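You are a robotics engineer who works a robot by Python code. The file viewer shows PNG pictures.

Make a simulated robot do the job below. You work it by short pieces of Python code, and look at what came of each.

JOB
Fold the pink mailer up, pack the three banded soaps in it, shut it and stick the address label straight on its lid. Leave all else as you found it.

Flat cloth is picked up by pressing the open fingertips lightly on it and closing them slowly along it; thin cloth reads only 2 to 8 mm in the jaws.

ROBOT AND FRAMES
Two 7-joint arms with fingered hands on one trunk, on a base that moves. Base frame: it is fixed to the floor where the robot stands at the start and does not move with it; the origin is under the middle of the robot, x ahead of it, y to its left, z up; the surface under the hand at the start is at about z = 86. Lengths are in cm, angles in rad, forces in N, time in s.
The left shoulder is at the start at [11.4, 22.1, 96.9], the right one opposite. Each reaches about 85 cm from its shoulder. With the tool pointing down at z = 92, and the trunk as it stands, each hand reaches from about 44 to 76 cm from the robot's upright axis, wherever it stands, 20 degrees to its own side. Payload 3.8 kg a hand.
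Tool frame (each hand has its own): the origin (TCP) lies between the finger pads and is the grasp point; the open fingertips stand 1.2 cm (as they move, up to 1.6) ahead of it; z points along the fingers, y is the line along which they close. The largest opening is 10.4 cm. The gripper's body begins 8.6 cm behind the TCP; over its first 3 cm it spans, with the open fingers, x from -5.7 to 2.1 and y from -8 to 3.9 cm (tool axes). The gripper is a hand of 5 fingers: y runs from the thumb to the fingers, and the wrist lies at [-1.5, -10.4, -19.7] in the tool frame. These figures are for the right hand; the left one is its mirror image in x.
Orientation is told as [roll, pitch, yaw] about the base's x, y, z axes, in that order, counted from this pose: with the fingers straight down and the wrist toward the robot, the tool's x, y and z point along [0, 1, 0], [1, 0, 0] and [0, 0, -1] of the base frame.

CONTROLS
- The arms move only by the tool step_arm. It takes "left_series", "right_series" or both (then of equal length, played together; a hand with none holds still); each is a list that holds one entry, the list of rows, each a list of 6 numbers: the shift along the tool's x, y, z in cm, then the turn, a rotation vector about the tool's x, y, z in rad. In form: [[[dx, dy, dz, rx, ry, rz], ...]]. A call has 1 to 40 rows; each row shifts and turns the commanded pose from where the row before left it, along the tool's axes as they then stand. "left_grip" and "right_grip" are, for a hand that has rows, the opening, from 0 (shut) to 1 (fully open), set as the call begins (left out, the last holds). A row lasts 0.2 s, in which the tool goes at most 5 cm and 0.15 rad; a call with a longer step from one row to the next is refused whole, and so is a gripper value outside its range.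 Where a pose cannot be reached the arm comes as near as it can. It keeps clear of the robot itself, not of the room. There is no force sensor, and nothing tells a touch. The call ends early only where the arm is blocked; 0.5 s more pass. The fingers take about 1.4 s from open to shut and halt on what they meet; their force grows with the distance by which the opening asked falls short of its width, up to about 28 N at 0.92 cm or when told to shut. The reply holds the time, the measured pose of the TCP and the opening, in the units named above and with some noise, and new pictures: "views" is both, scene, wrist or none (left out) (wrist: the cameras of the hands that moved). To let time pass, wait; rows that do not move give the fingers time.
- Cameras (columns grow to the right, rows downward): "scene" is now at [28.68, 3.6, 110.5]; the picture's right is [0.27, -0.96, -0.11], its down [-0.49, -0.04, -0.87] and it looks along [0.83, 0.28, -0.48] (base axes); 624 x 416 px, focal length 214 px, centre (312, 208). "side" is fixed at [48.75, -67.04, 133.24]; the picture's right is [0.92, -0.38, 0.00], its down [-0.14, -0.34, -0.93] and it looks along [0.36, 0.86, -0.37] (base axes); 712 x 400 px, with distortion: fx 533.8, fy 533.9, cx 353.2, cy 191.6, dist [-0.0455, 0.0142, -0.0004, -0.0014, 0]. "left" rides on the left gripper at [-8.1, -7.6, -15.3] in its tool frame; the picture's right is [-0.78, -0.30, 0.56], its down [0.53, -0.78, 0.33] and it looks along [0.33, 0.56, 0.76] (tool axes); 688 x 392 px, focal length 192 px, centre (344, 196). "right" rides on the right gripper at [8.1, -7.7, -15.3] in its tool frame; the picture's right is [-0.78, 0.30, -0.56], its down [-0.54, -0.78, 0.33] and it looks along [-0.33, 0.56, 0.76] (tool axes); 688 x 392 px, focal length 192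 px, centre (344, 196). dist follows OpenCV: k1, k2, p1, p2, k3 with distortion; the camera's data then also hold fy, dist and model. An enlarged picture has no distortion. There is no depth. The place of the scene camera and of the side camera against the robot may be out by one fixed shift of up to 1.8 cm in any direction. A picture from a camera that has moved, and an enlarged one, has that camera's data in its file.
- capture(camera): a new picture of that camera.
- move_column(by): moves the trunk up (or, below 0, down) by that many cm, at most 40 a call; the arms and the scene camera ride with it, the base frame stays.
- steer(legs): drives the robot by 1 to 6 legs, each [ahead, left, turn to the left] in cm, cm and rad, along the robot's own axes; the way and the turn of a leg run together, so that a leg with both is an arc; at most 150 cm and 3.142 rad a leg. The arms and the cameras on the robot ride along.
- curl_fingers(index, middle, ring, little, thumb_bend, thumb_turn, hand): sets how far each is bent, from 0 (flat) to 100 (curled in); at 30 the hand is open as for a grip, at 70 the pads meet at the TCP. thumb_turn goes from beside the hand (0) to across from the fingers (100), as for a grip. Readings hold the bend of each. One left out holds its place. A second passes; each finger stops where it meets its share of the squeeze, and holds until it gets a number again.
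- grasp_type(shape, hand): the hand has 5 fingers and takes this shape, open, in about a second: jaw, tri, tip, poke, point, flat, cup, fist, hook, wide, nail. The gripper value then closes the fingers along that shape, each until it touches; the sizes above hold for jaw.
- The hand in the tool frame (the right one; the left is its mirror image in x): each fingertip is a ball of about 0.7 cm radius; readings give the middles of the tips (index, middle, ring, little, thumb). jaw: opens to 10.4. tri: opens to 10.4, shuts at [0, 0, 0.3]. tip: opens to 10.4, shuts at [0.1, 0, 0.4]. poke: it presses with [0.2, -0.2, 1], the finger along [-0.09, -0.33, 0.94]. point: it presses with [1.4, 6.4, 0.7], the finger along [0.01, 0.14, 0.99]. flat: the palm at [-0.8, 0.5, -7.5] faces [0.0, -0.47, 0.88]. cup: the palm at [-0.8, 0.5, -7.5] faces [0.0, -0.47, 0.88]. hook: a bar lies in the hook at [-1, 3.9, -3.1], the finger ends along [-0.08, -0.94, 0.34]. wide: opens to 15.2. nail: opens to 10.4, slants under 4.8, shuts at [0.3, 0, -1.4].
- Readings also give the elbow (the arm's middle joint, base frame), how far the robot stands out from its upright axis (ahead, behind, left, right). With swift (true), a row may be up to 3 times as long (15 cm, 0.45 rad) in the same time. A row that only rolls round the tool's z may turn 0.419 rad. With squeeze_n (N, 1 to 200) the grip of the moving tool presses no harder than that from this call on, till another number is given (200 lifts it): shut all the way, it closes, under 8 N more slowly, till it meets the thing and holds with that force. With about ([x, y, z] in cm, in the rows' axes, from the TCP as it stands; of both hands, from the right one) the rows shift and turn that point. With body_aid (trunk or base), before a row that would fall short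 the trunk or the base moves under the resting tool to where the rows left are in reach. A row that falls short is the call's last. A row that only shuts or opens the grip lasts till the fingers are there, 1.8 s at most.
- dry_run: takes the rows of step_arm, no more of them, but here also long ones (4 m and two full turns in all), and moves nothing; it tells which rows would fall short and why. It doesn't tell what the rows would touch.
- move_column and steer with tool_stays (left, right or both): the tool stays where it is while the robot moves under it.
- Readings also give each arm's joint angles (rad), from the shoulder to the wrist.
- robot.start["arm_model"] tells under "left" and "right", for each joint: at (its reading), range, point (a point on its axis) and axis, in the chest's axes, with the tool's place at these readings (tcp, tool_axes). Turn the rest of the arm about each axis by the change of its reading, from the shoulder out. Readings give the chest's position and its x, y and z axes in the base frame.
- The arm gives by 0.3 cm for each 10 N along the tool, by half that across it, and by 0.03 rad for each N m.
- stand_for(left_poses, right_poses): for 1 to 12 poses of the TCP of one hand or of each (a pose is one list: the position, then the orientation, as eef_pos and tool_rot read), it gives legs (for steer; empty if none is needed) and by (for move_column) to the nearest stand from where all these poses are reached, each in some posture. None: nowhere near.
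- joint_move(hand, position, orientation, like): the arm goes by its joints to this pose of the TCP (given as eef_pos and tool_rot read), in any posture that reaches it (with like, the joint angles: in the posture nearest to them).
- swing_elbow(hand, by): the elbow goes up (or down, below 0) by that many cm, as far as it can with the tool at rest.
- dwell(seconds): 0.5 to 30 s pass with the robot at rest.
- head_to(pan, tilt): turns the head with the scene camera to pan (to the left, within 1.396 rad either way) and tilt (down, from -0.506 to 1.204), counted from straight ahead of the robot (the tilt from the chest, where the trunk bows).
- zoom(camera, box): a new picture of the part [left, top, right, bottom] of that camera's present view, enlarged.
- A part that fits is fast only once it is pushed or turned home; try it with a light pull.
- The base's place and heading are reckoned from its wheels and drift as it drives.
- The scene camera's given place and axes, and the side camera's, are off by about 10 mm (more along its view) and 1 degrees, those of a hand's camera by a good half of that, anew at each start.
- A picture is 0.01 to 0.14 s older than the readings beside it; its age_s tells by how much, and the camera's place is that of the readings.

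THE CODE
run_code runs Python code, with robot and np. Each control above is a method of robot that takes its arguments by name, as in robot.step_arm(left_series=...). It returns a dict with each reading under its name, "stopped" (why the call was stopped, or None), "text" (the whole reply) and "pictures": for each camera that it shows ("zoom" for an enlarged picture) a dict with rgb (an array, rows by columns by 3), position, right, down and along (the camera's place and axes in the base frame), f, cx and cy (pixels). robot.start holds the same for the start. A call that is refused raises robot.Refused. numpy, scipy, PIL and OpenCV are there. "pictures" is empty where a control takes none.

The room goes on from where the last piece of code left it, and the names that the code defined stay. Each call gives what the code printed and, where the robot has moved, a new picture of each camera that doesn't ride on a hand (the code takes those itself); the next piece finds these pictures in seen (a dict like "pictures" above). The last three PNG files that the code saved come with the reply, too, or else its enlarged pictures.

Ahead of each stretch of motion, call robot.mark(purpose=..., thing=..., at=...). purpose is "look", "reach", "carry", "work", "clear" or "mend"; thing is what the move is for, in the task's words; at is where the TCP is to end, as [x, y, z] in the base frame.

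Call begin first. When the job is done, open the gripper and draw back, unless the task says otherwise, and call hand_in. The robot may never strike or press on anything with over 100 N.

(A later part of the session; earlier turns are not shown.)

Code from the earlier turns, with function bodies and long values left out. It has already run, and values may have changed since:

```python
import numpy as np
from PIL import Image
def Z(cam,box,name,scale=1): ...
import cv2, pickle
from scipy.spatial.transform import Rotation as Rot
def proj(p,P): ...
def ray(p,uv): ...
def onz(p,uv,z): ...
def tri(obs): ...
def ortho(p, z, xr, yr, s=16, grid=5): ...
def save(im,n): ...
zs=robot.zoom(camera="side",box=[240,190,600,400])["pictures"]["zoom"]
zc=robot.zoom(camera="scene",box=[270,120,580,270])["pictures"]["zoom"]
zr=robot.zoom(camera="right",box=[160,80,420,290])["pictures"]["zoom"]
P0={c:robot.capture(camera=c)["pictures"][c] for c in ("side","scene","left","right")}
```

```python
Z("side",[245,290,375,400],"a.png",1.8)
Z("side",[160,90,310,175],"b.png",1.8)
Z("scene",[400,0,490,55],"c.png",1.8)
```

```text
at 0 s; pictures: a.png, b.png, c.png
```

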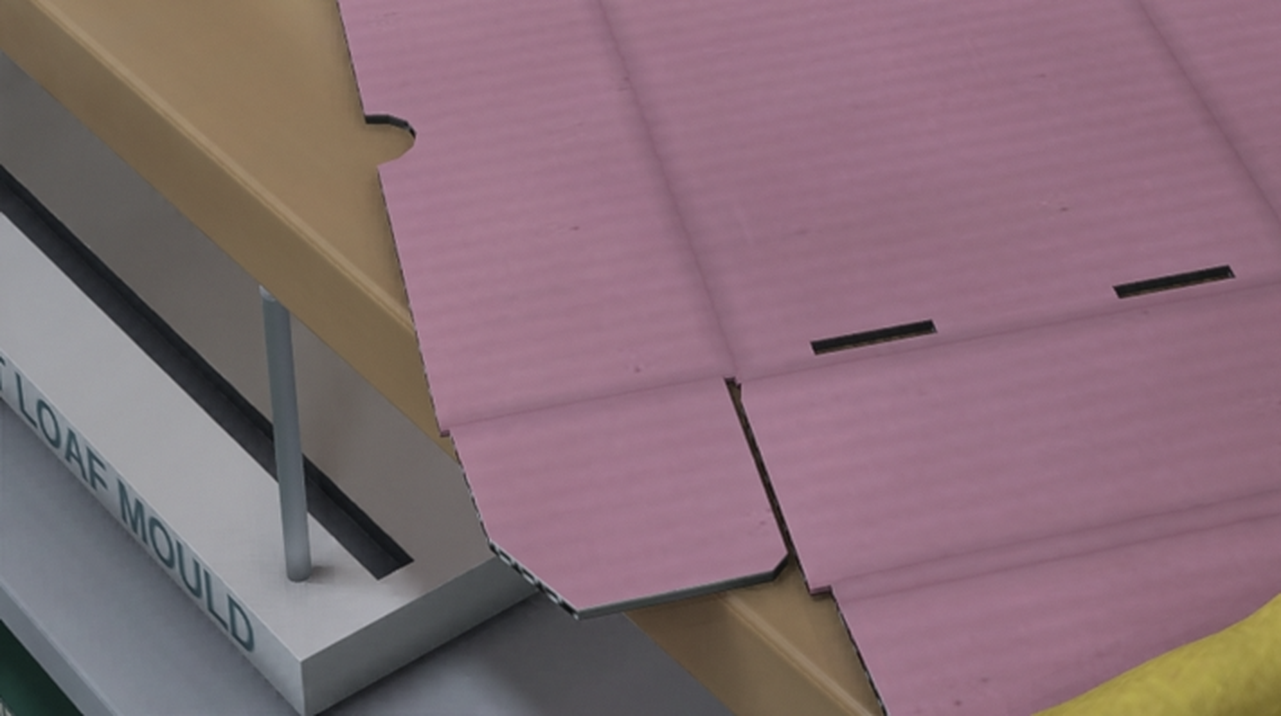

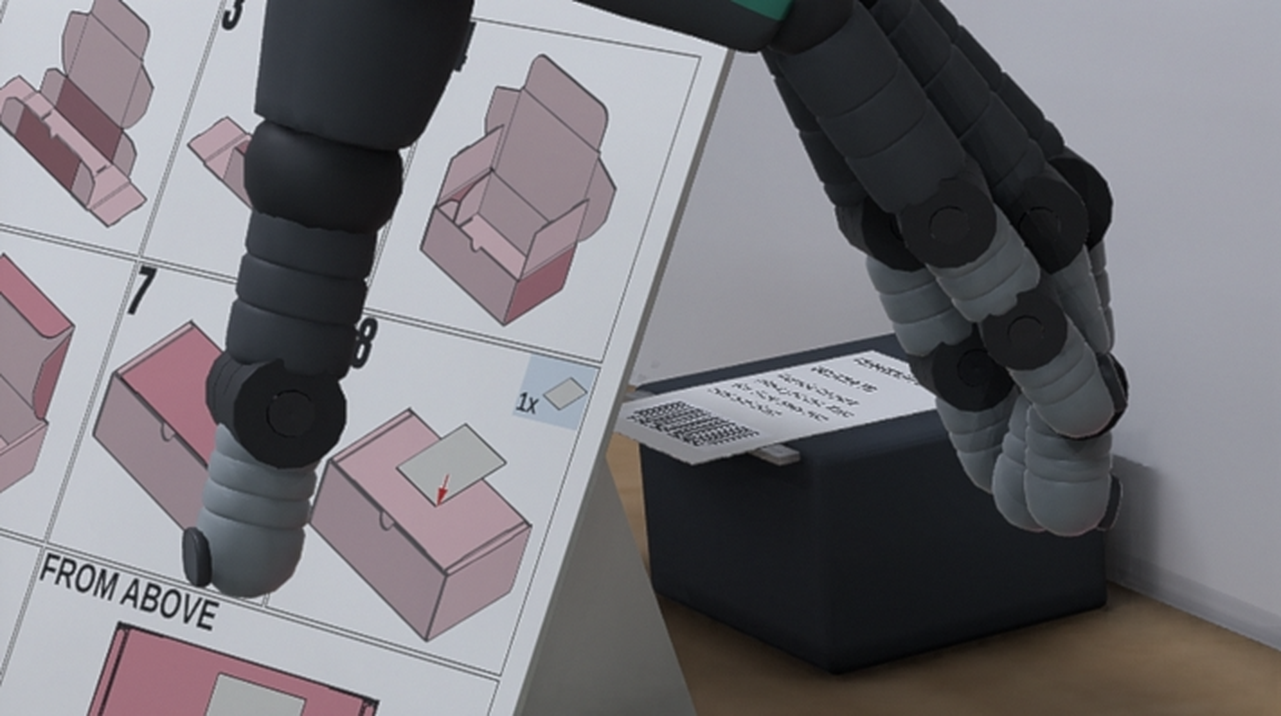

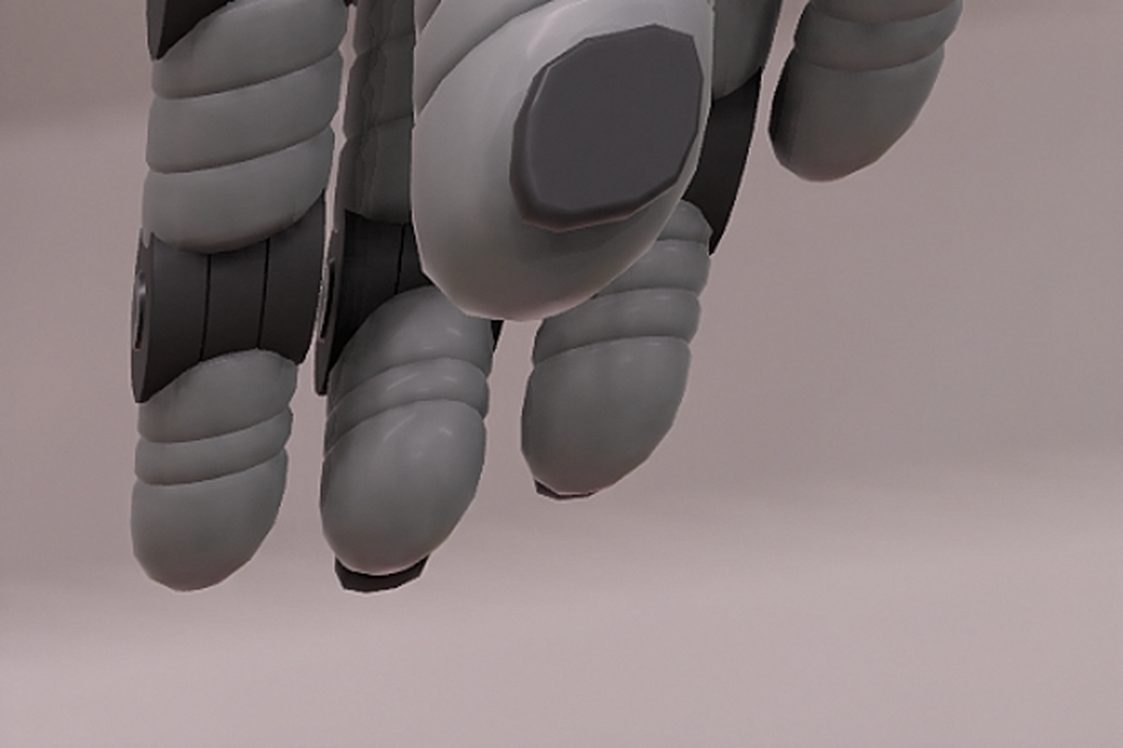

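```python
import datetime
S,C,L_,R_=P0["side"],P0["scene"],P0["left"],P0["right"]
print("bracket bottom",tri([(C,(232,21)),(S,(368,4))]))
print("card TR",tri([(C,(157,95)),(L_,(215,67)),(S,(246,96))]))
print("card BR",tri([(C,(184,224)),(L_,(345,157)),(S,(207,210))]))
# wall plane
n=np.array([0.954,0.30,0]); 
def onplane(p,uv,n,d):
    r=ray(p,uv); t=(d-n@p["position"])/(n@r); return p["position"]+t*r
print("bracket2",onplane(R_,(522,61),n,105),onplane(R_,(584,19),n,105))
top=onplane(R_,(584,19),n,105)
for uv in [(638,76),(653,124),(644,0),(597,62)]:
    q=onz(R_,uv,top[2]); print(uv,q,q@n)
zz=robot.zoom(camera="side",box=[225,120,305,180])["pictures"]["zoom"]
for uv in [(465,497),(785,415),(250,403)]:
    print("printer base",onz(zz,(uv[0]/1.5,uv[1]/1.5),86))
Z("right",[500,0,688,140],"a.png",1.5)
```

```text
bracket bottom (array([ 98.0403121 ,  43.99078401, 129.050808  ]), [0.38259498827243815, 0.3825949882724321])
card TR (array([ 71.12647383,  50.02931767, 111.76401119]), [1.365373619146726, 0.834850066215241, 2.1415900690474325])
card BR (array([59.70802856, 43.84736357, 87.1521113 ]), [0.9978098941049345, 0.6502928836555948, 0.5830790142233084])
bracket2 [118.28505571 -26.14647715 128.81803421] [118.32980446 -26.28877818 139.04383456]
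(638, 76) [100.76815416 -32.17502843 139.04383456] 86.48031053804337
(653, 124) [101.78068052 -45.33298138 139.04383456] 83.49887480008302
(644, 0) [ 91.5071992  -15.30073233 139.04383456] 82.70764834045791
(597, 62) [122.92131989 -40.34930377 139.04383456] 105.16214803914426
printer base [76.85322106 67.52514762 86.        ]
printer base [86.8133128  70.98965864 86.        ]
printer base [73.05892781 77.85458756 86.        ]
at 0 s; pictures: a.png
```

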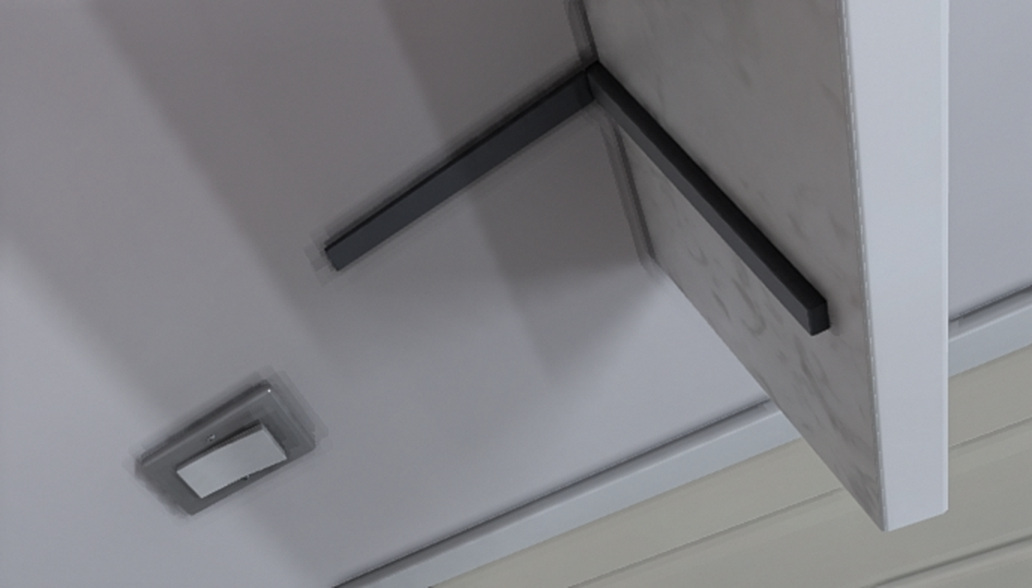

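```python
for uv in [(524,305),(546,305),(555,345),(600,260),(612,324)]:
    print("L",uv,onz(L_,uv,10).round(1),onz(L_,uv,25).round(1))
for uv in [(50,368),(105,355),(212,375),(110,362)]:
    print("R",uv,onz(R_,uv,10).round(1),onz(R_,uv,25).round(1))
R0=np.array([[0,1,0],[1,0,0],[0,0,-1]],float).T
def rpy2R(r): return Rot.from_euler('xyz',r).as_matrix()@R0
def R2rpy(R): return Rot.from_matrix(R@R0.T).as_euler('xyz')
AM=robot.start["arm_model"]
def fk(h,q,full=False):
    m=AM[h]; Rm=np.eye(3); t=np.zeros(3); pts=[]
    for i in range(7):
        a=np.array(m["axis"][i]); a/=np.linalg.norm(a); p=np.array(m["point"][i])
        pts.append(Rm@p+t)
        Ri=Rot.from_rotvec(a*(q[i]-m["at"][i])).as_matrix()
        t=Rm@(p-Ri@p)+t; Rm=Rm@Ri
    P=Rm@np.array(m["tcp"])+t; Rr=Rm@np.array(m["tool_axes"]).T
    return (P,Rr,np.array(pts)) if full else (P,Rr)
st=robot.start
def chest(s): return np.array(s["chest position"]),np.array(s["chest axes"]).T
cp,cR=chest(st)
for h in("left","right"):
    P,Rr,pts=fk(h,st[h+"_joint angles"],True)
    print(h,cp+cR@P,R2rpy(cR@Rr),(cp+pts@cR.T).round(1))
    print(np.linalg.norm(pts[3]-pts[1]),np.linalg.norm(pts[5]-pts[3]))
import inspect
print([a for a in dir(robot) if not a.startswith('_')])
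r=robot.stand_for(left_poses=[[75,10,89,0,0,-1.6],[90,15,90,0,0,-0.5],[76,0,88,0,0,0]],right_poses=[[75,-10,89,0,0,1.5],[88,-15,90,0,0,0.5]])
print(r["text"])
```

```text
L (524, 305) [16.9 27.1 10. ] [18.6 28.1 25. ]
L (546, 305) [15.  21.2 10. ] [16.9 22.9 25. ]
L (555, 345) [ 4.2 26.9 10. ] [ 7.6 27.8 25. ]
L (600, 260) [22.3 -1.2 10. ] [23.2  3.6 25. ]
L (612, 324) [ 5.8  9.6 10. ] [ 9. 13. 25.]
R (50, 368) [15.1 30.  10. ] [19.8 27.  25. ]
R (105, 355) [20.7 19.6 10. ] [24.7 17.9 25. ]
R (212, 375) [ 21.6 -18.1  10. ] [ 25.5 -15.   25. ]
R (110, 362) [19.2 16.8 10. ] [23.4 15.5 25. ]
left [ 36.45117639  41.66914309 102.6113497 ] [-2.40863330e-05  3.15108948e-04  7.39784427e-04] [[ 11.5  15.2  96.9]
 [ 11.5  22.1  96.9]
 [ 11.2  30.7  95.2]
 [ 11.8  51.3  93.8]
 [ 16.7  50.6 103.5]
 [ 26.   43.2 122.3]
 [ 29.3  43.2 117.9]]
29.347442897163695 32.92648939720235
right [ 60.22451333  -2.0506767  113.97543878] [-0.00036358  0.00242304 -0.00117453] [[ 11.5 -15.2  96.9]
 [ 11.5 -22.1  96.9]
 [ 19.  -23.7 101.2]
 [ 36.2 -24.8 112.6]
 [ 42.1 -19.1 119.8]
 [ 49.8  -3.5 133.7]
 [ 53.1  -3.5 129.3]]
29.348918396250845 32.935544682136594
['Refused', 'start']
legs: [[22.5, 0.0, 0.0]]
by: 0.0
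at 0 s; pictures: scene, side
```

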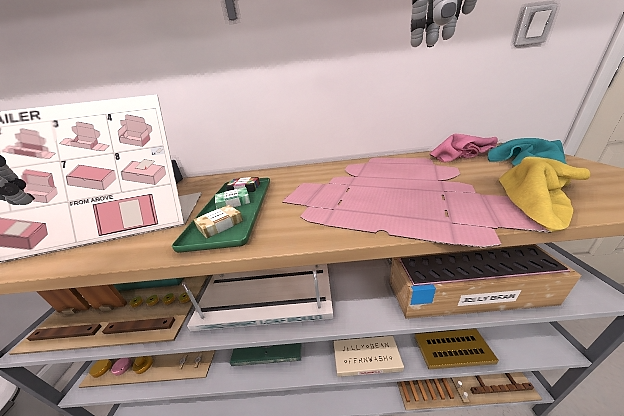

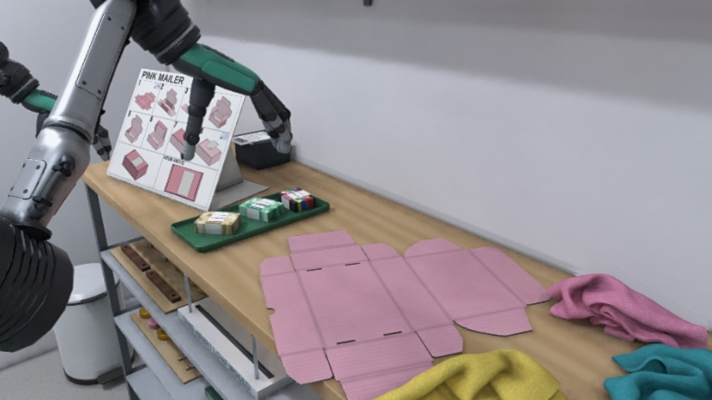

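```python
CMD={}; LAST={}; LOG=[]
def upd(r):
    global LAST
    if "left_eef_pos" in r: LAST=r; LOG.append({k:v for k,v in r.items() if k not in("pictures","text")})
    return r
def meas(h,s=None):
    s=s or LAST
    return np.array(s[h+"_eef_pos"],float),rpy2R(s[h+"_tool_rot"])
def sync(*hs):
    for h in hs or ("left","right"): CMD[h]=meas(h)
def tips(h,s=None):
    s=s or LAST
    p,R=meas(h,s); return p+np.array(s[h+"_fingertips"])@R.T
def show(r=None):
    r=r or LAST
    print("t",r["time"],"stopped:",r["stopped"])
    for h in("left","right"):
        e=np.array(r[h+"_eef_pos"])-CMD[h][0] if h in CMD else None
        print(h,r[h+"_eef_pos"],r[h+"_tool_rot"],"err",None if e is None else e.round(2),"gap",r[h+"_finger_gap"],"bend",r[h+"_bend"],"elbow",r[h+"_elbow"],"q",np.round(r[h+"_joint angles"],2).tolist())
robot.mark(purpose="reach",thing="pink mailer",at=[72,10,100])
r=upd(robot.move_column(by=22,tool_stays="both"))
print(r["text"])
```

```text
time: 3.8
left_eef_pos: [36.31, 41.66, 102.48]
left_tool_rot: [0.0, 0.001, -0.001]
left_finger_gap: 10.39
left_shape: jaw
left_bend: [30.0, 30.0, 30.0, 30.0, 30.0, 97.0]
left_fingertips: [[-0.66, 5.86, 0.35], [1.08, 5.9, 0.39], [2.77, 5.99, -0.02], [4.31, 5.69, -1.87], [-0.06, -5.85, 0.23]]
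left_joint angles: [-0.298, 0.833, 0.773, 2.293, 1.061, -1.553, 0.138]
left_elbow: [-1.32, 44.87, 104.06]
right_eef_pos: [60.15, -1.94, 114.0]
right_tool_rot: [0.0, 0.001, 0.0]
right_finger_gap: 10.37
right_shape: jaw
right_bend: [30.0, 30.0, 30.0, 30.0, 30.0, 97.0]
right_fingertips: [[0.6, 5.77, 0.28], [-1.15, 5.89, 0.46], [-2.78, 5.89, -0.04], [-4.33, 5.7, -1.95], [0.07, -5.89, 0.13]]
right_joint angles: [1.782, 0.358, -1.415, 1.384, -2.028, 1.454, -2.126]
right_elbow: [31.15, -29.66, 126.15]
trunk travel left (down, up): [-29.5, 16.1]
robot x, y, heading: [0.0, 0.11, -0.005]
stands out: [67.7, 31.6, 52.0, 36.7]
chest position: [-0.87, 0.0, 122.1]
chest axes: [[0.9974, 0.0, -0.0727], [0.0, 1.0, -0.0001], [0.0727, 0.0001, 0.9974]]
head pan, tilt: [0.291, 0.143]
at 4 s; pictures: scene, side
```

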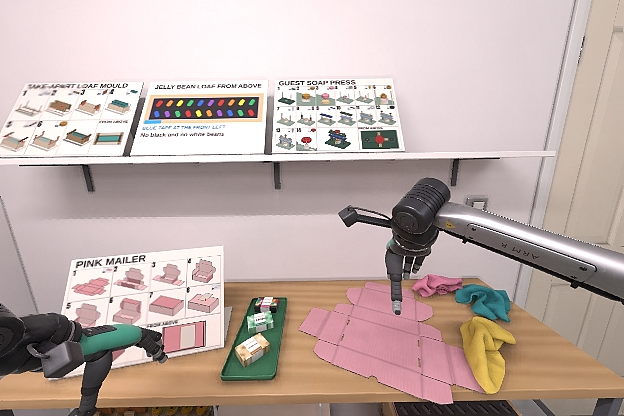

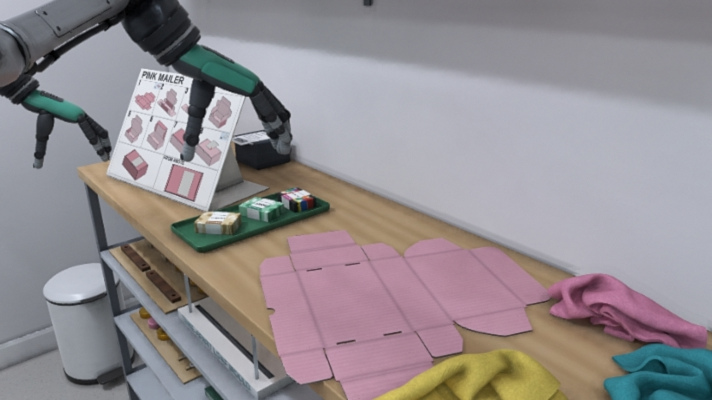

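```python
sync()
P1={c:robot.capture(camera=c)["pictures"][c] for c in ("scene","left","right")}
print({a:b for a,b in P1["scene"].items() if a!='rgb'})
save(cv2.resize(P1["left"]["rgb"],None,fx=1.5,fy=1.5),"a.png")
save(cv2.resize(P1["right"]["rgb"],None,fx=1.5,fy=1.5),"b.png")
Z("scene",[60,240,240,370],"c.png",1.8)
```

```text
{'position': array([ 15.48,   3.61, 139.92]), 'right': array([ 0.2859, -0.958 , -0.0207]), 'down': array([-0.2087, -0.0411, -0.9771]), 'along': array([ 0.9353,  0.2837, -0.2117]), 'f': 213.9, 'cx': 312.0, 'cy': 208.0, 'age_s': 0.031}
at 4 s; pictures: a.png, b.png, c.png
```

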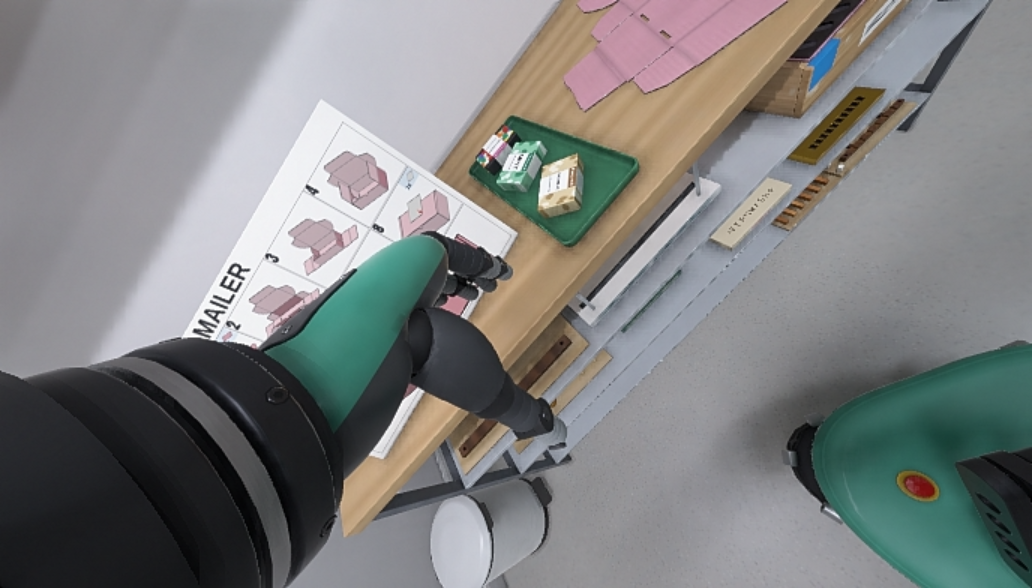

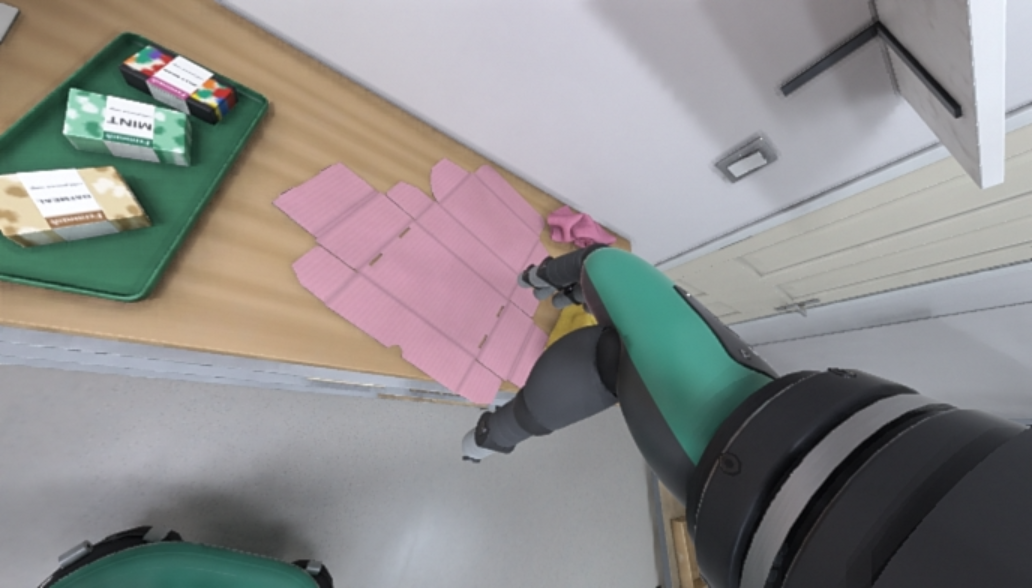

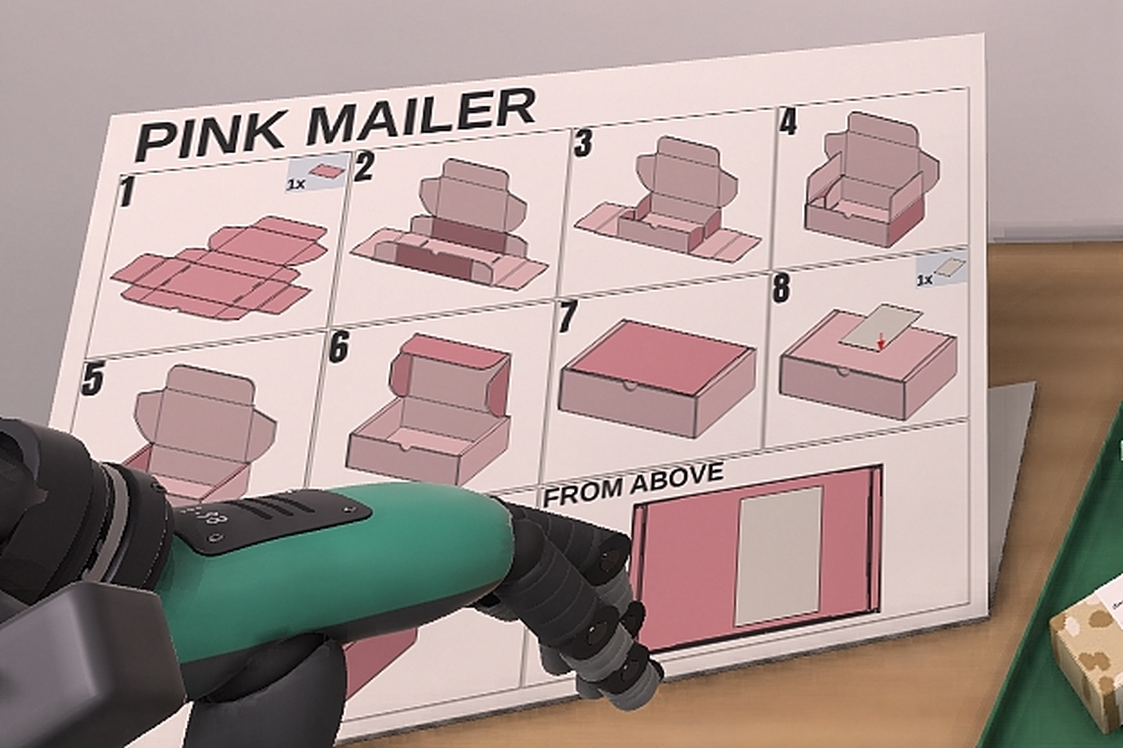

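```python
from scipy.spatial.transform import Slerp
def RR(yaw=0,pitch=0,roll=0): return rpy2R([roll,pitch,yaw])
def path(start,wps,v=3.0,w=0.12,n=None,ease=True):
    Ps=np.array([start[0]]+[np.asarray(a[0],float) for a in wps]); Rs=Rot.from_matrix([start[1]]+[a[1] for a in wps])
    seg=[max(np.linalg.norm(Ps[i+1]-Ps[i])/v,(Rs[i].inv()*Rs[i+1]).magnitude()/w,1e-4) for i in range(len(wps))]
    T=np.r_[0,np.cumsum(seg)]
    m=int(np.ceil(T[-1]+(1.2 if ease and T[-1]>1.5 else 0)))
    m=max(m,1) if n is None else max(n,m)
    if ease and m>2:
        wv=np.ones(m); wv[0]=wv[-1]=0.4
    else: wv=np.ones(m)
    ts=np.clip(np.cumsum(wv)/wv.sum()*T[-1],0,T[-1])
    sl=Slerp(T,Rs)
    return [(np.array([np.interp(t,T,Ps[:,k]) for k in range(3)]),sl(t).as_matrix()) for t in ts]
def torows(start,poses):
    p,R=start; rows=[]
    for q,Q in poses:
        rows.append(np.r_[R.T@(q-p),Rot.from_matrix(R.T@Q).as_rotvec()].round(5).tolist()); p,R=q,Q
    return rows
def plan(left=None,right=None,v=3.0,w=0.12,ease=True,n=None):
    W={h:x for h,x in(("left",left),("right",right)) if x is not None}
    m=max([len(path(CMD[h],x,v,w,None,ease)) for h,x in W.items()]+[n or 0])
    return {h:path(CMD[h],x,v,w,m,ease) for h,x in W.items()}
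def dry(left=None,right=None,v=6.0,w=0.3):
    PP=plan(left,right,v,w,False)
    r=robot.dry_run(**{h+"_series":[torows(CMD[h],ps)] for h,ps in PP.items()})
    print(r["text"]); return r
def play(PP,quiet=False,**kw):
    m=len(next(iter(PP.values())))
    for i in range(0,m,40):
        a={h+"_series":[torows(CMD[h],ps[i:i+40])] for h,ps in PP.items()}
        r=upd(robot.step_arm(**a,**kw))
        for h,ps in PP.items(): CMD[h]=ps[i:i+40][-1]
        if r["stopped"]:
            print("STOPPED",r["text"]); sync(*PP.keys()); raise RuntimeError("stopped")
    if not quiet: show(r)
    return r
def go(left=None,right=None,v=3.0,w=0.12,ease=True,n=None,quiet=False,**kw):
    return play(plan(left,right,v,w,ease,n),quiet,**kw)
Lw=[([48,13,102],RR(-0.9))]; Rw=[([46,-17,104],RR(0.5))]
dry(Lw,Rw)
```

```text
every row is in reach
left fingertips at the last pose, as now bent (base frame): [[51.2, 8.1, 101.9], [52.6, 9.1, 101.8], [54.0, 10.1, 102.2], [55.0, 11.2, 104.1], [44.4, 17.6, 102.0]]
right fingertips at the last pose, as now bent (base frame): [[50.7, -13.7, 103.8], [51.7, -15.2, 103.7], [52.5, -16.7, 104.1], [53.0, -18.1, 106.0], [40.8, -19.9, 103.9]]
at 4 s; pictures: scene, side
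```

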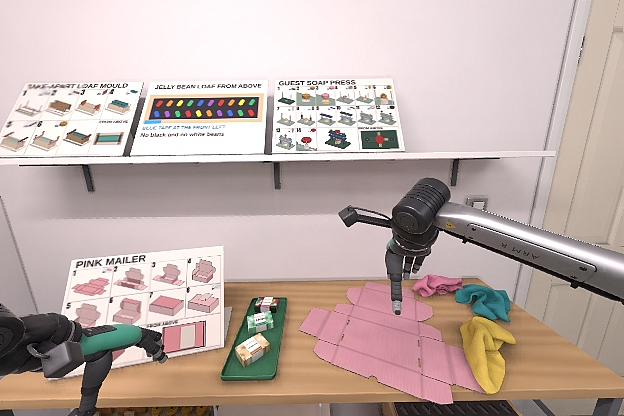

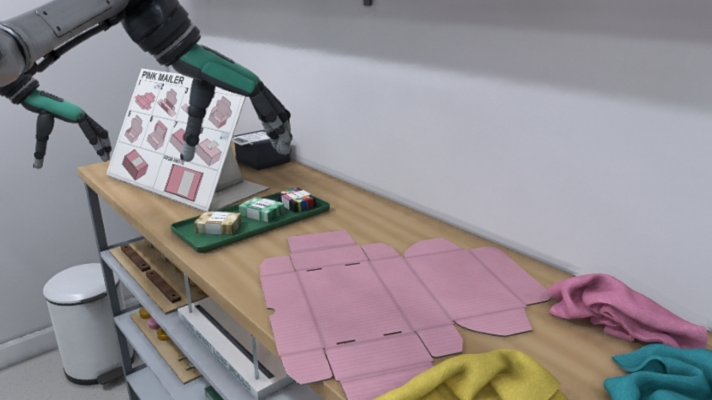

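```python
robot.mark(purpose="reach",thing="pink mailer",at=[74,14,102])
go(Lw,Rw,v=3.5)
r=upd(robot.steer(legs=[[26,1.5,0]])); sync(); print(r["text"])
r=upd(robot.head_to(pan=0.0,tilt=0.85)); print({a:b for a,b in r["pictures"]["scene"].items() if a!='rgb'})
```

```text
t 6.5 stopped: None
left [48.01, 13.08, 102.2] [-0.002, 0.002, -0.897] err [0.01 0.08 0.2 ] gap 10.39 bend [30.0, 30.0, 30.0, 30.0, 30.0, 97.0] elbow [20.23, 40.56, 106.33] q [0.8, 0.73, -0.53, 1.96, 1.17, -1.46, -0.11]
right [45.94, -16.93, 103.98] [0.003, -0.005, 0.501] err [-0.06  0.07 -0.02] gap 10.37 bend [30.0, 30.0, 30.0, 30.0, 30.0, 97.0] elbow [16.26, -48.37, 121.07] q [1.53, 1.21, -1.39, 2.17, -1.87, 1.08, -2.62]
time: 9.3
left_eef_pos: [73.96, 14.03, 102.05]
left_tool_rot: [0.003, -0.004, -0.905]
left_finger_gap: 10.39
left_shape: jaw
left_bend: [30.0, 30.0, 30.0, 30.0, 30.0, 97.0]
left_fingertips: [[-0.66, 5.86, 0.35], [1.08, 5.9, 0.39], [2.77, 5.99, -0.02], [4.31, 5.69, -1.87], [-0.06, -5.85, 0.23]]
left_joint angles: [0.794, 0.733, -0.529, 1.958, 1.173, -1.456, -0.113]
left_elbow: [46.17, 41.78, 106.51]
right_eef_pos: [71.52, -16.05, 104.08]
right_tool_rot: [0.002, -0.005, 0.494]
right_finger_gap: 10.37
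right_shape: jaw
right_bend: [30.0, 30.0, 30.0, 30.0, 30.0, 97.0]
right_fingertips: [[0.6, 5.77, 0.28], [-1.15, 5.89, 0.46], [-2.78, 5.89, -0.04], [-4.33, 5.7, -1.95], [0.07, -5.89, 0.13]]
right_joint angles: [1.531, 1.206, -1.388, 2.164, -1.866, 1.077, -2.62]
right_elbow: [41.6, -47.26, 121.0]
trunk travel left (down, up): [-29.2, 16.4]
robot x, y, heading: [25.85, 1.18, -0.004]
stands out: [55.9, 36.9, 48.5, 55.2]
chest position: [24.83, 1.21, 122.06]
chest axes: [[0.9974, -0.0058, -0.0717], [0.0058, 1.0, -0.0002], [0.0717, -0.0002, 0.9974]]
head pan, tilt: [0.291, 0.143]
{'position': array([ 38.69,   1.07, 131.79]), 'right': array([-0.0057, -1.    ,  0.    ]), 'down': array([-0.7966,  0.0046, -0.6045]), 'along': array([ 0.6045, -0.0034, -0.7966]), 'f': 213.9, 'cx': 312.0, 'cy': 208.0, 'age_s': 0.051}
at 11 s; pictures: scene, side
```

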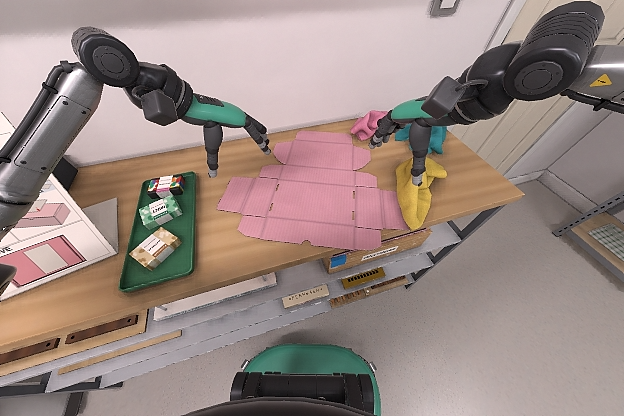

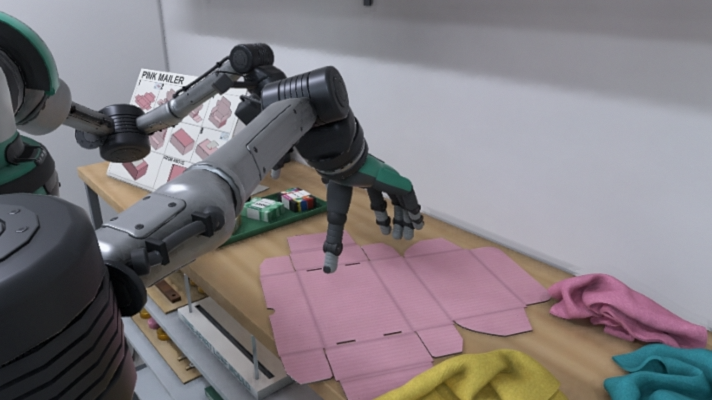

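```python
def zoomto(cam,pts,margin=6,base=None):
    base=base or robot.capture(camera=cam)["pictures"][cam]
    uv=proj(base,np.array(pts,float)); Hh,Ww=base["rgb"].shape[:2]
    box=[max(0,int(uv[:,0].min()-margin)),max(0,int(uv[:,1].min()-margin)),min(Ww,int(uv[:,0].max()+margin)+1),min(Hh,int(uv[:,1].max()+margin)+1)]
    return robot.zoom(camera=cam,box=box)["pictures"]["zoom"]
rect=[[60,26,86],[60,-26,86],[109,14,86],[109,-19,86]]
Q1={c:zoomto(c,rect) for c in ("scene","left","right","side")}
for c,n in (("scene","a.png"),("left","b.png"),("right","c.png")):
    save(ortho(Q1[c],86.3,(58,110),(-28,28),s=20),n)
```

```text
at 11 s; pictures: a.png, b.png, c.png
```

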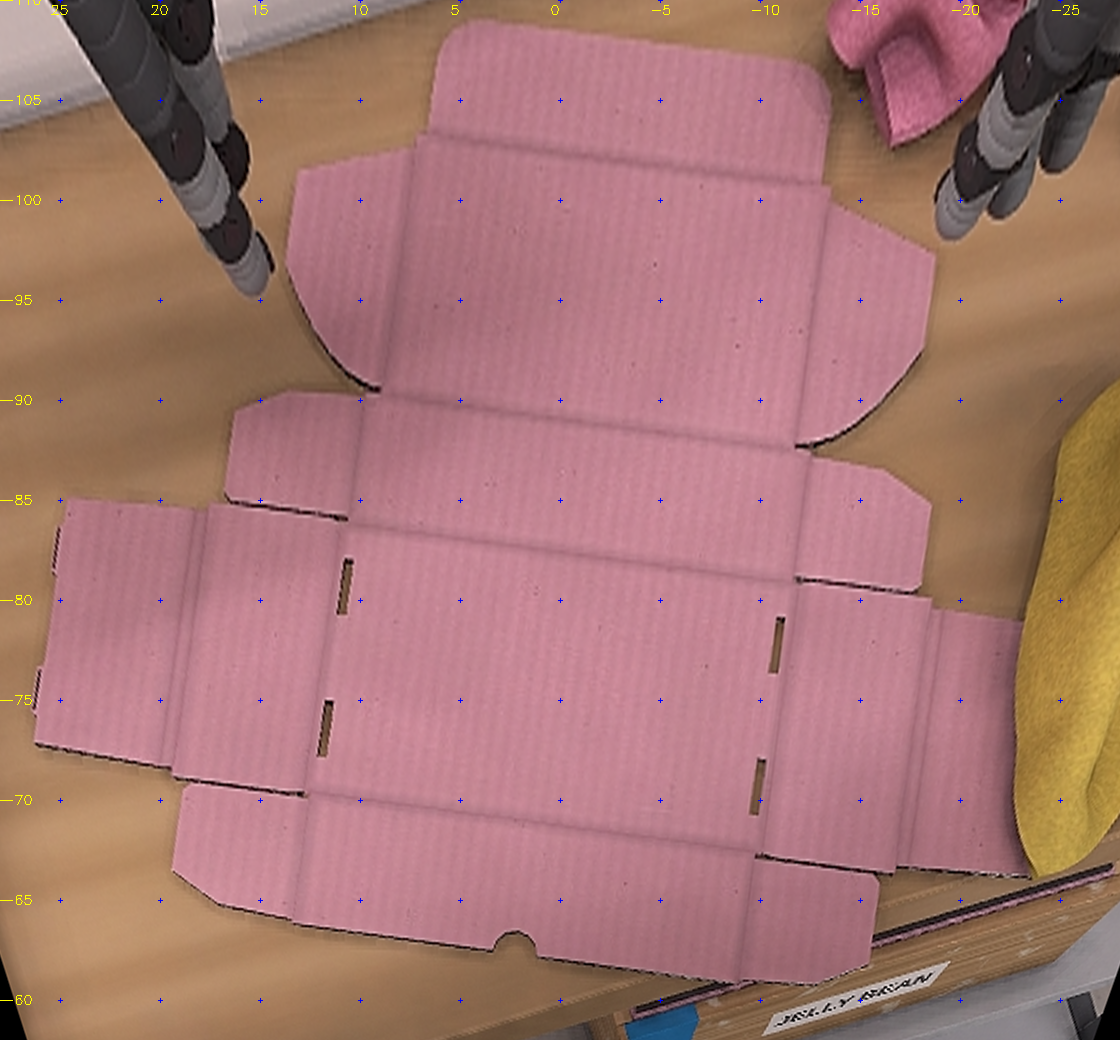

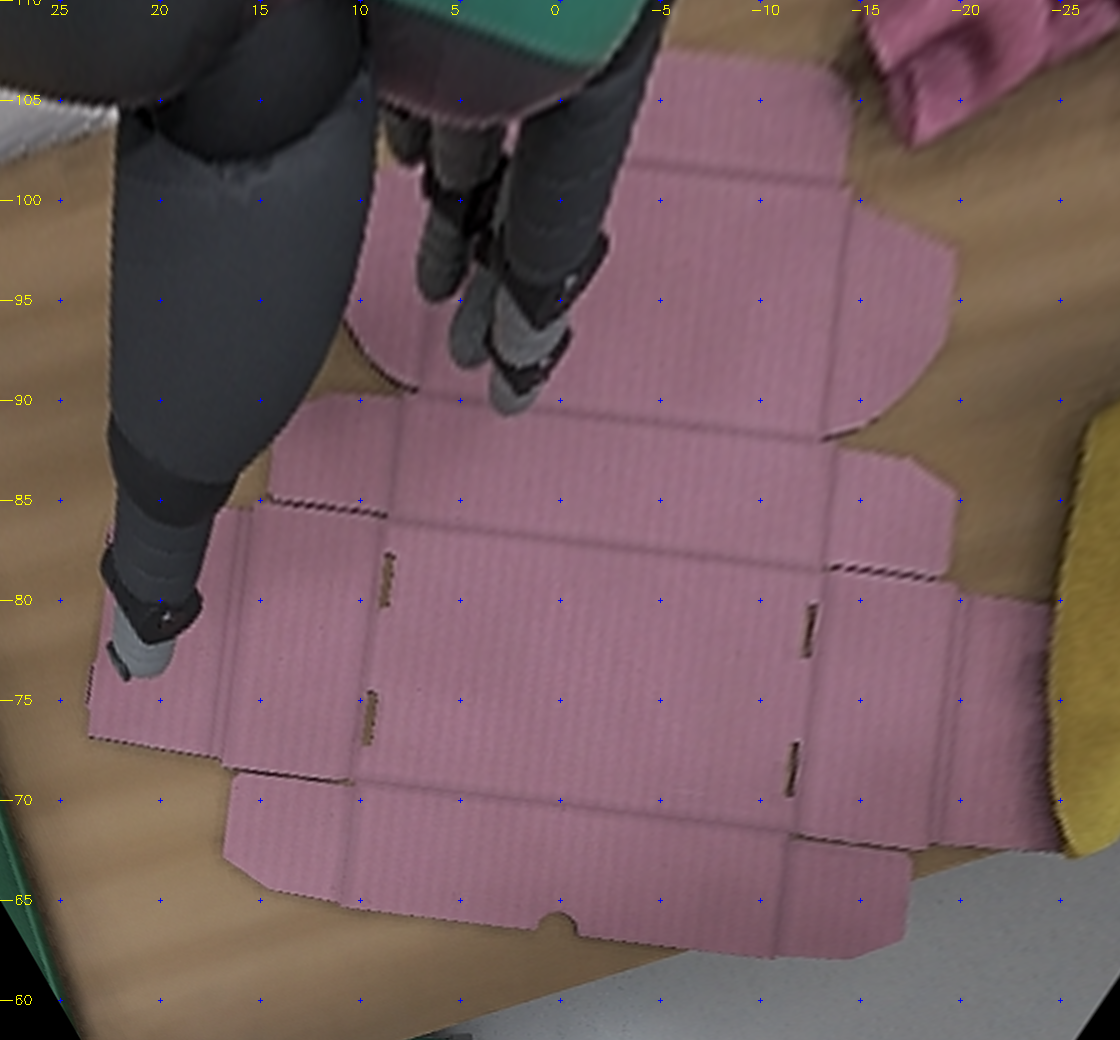

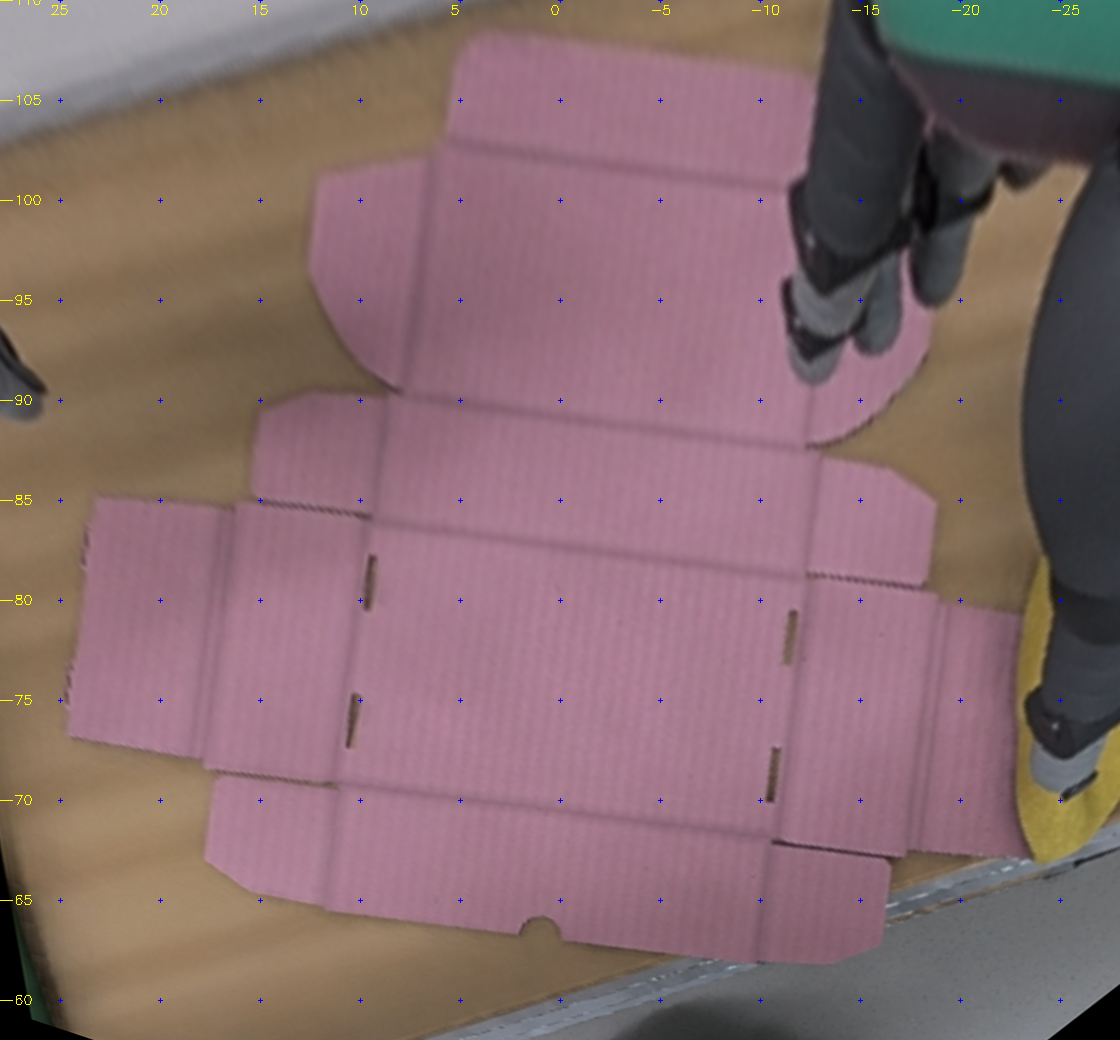

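```python
def draw_tips(p,T,r=0.7,sc=1,col=(255,0,0)):
    im=cv2.resize(p["rgb"],None,fx=sc,fy=sc,interpolation=cv2.INTER_CUBIC)
    for t in T:
        uv=proj(p,t)*sc; d=(t-p["position"])@p["along"]
        if d>0 and abs(uv).max()<5000: cv2.circle(im,(int(round(uv[0]*8)),int(round(uv[1]*8))),int(8*sc*r*p["f"]/d),col,1,cv2.LINE_AA,3)
    return im
TL,TR=tips("left"),tips("right")
F1={}
F1["scL"]=zoomto("scene",TL,14); F1["scR"]=zoomto("scene",TR,14)
F1["sdR"]=zoomto("side",TR,14)
F1["l"]=zoomto("left",TL,20); F1["r"]=zoomto("right",TR,20)
F1["rL"]=zoomto("right",TL,20); F1["lR"]=zoomto("left",TR,20)
AT=np.r_[TL,TR]
save(np.hstack([draw_tips(F1["scL"],AT),draw_tips(F1["scR"],AT)]),"a.png")
save(np.hstack([draw_tips(F1["l"],AT),draw_tips(F1["r"],AT)]),"b.png")
save(np.hstack([draw_tips(F1["rL"],AT),draw_tips(F1["lR"],AT),]),"c.png")
for k,p in F1.items(): print(k,proj(p,TL).round(0).tolist() if k in("scL","l","rL") else proj(p,TR).round(0).tolist())
```

```text
scL [[464.0, 201.0], [440.0, 179.0], [417.0, 147.0], [380.0, 89.0], [160.0, 328.0]]
scR [[196.0, 159.0], [227.0, 149.0], [262.0, 126.0], [311.0, 76.0], [427.0, 338.0]]
sdR [[421.0, 108.0], [488.0, 136.0], [551.0, 137.0], [611.0, 81.0], [97.0, 313.0]]
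l [[361.0, 52.0], [332.0, 73.0], [299.0, 88.0], [246.0, 99.0], [444.0, 340.0]]
r [[329.0, 52.0], [357.0, 73.0], [389.0, 88.0], [444.0, 96.0], [245.0, 340.0]]
rL [[542.0, 148.0], [564.0, 126.0], [588.0, 94.0], [609.0, 10.0], [77.0, -208.0]]
lR [[162.0, 107.0], [148.0, 92.0], [129.0, 54.0], [94.0, -40.0], [594.0, -293.0]]
at 11 s; pictures: a.png, b.png, c.png
```

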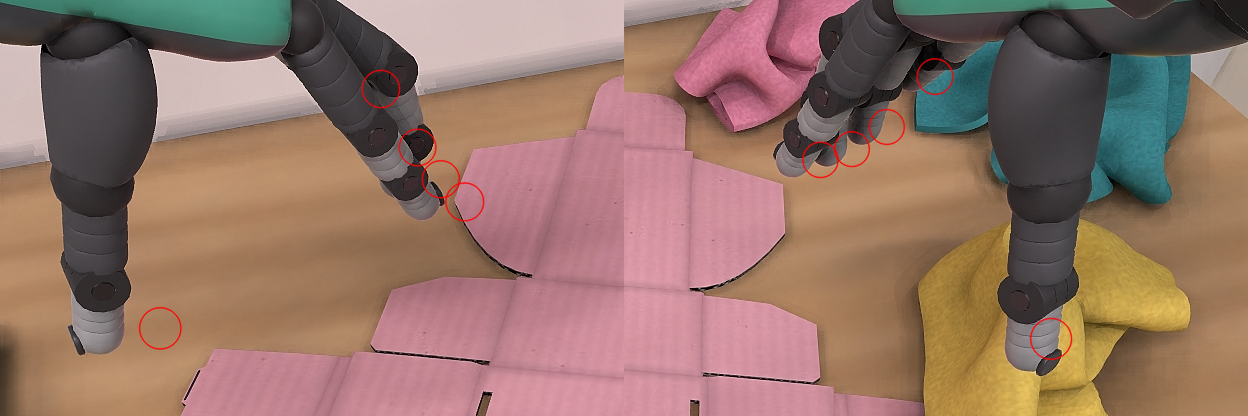

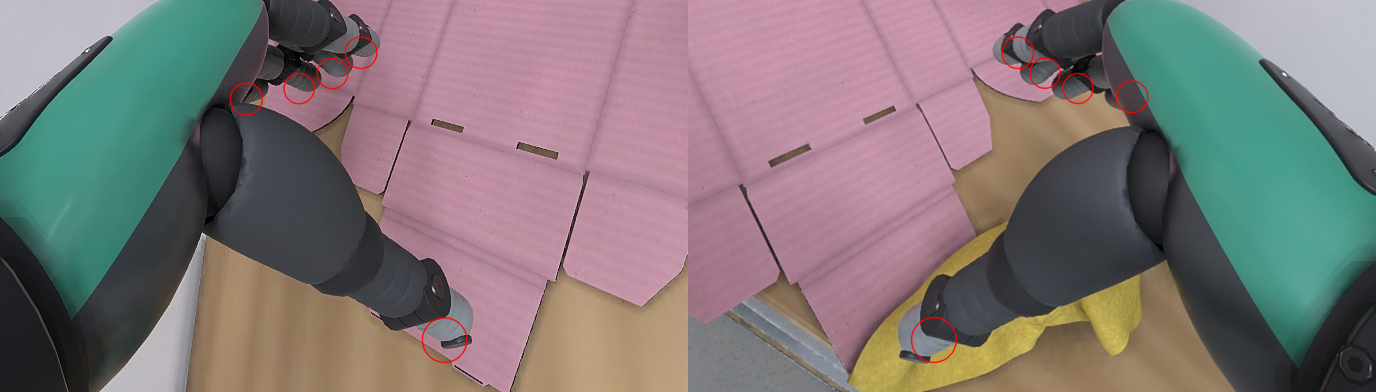

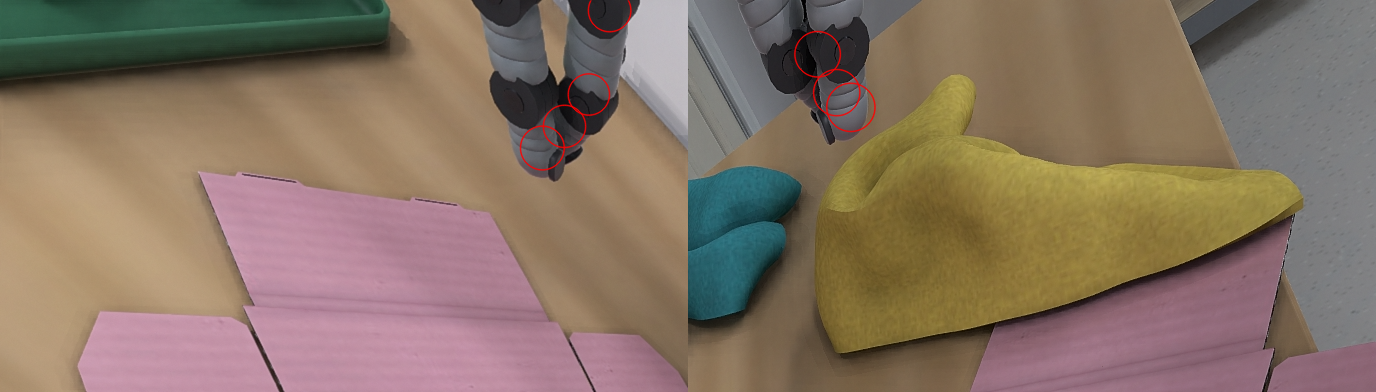

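```python
F1["sdR"]=zoomto("side",TR,22)
save(draw_tips(F1["sdR"],AT,sc=1.5),"a.png")
save(ortho(Q1["side"],86.3,(58,110),(-28,28),s=20),"b.png")
```

```text
at 11 s; pictures: a.png, b.png
```

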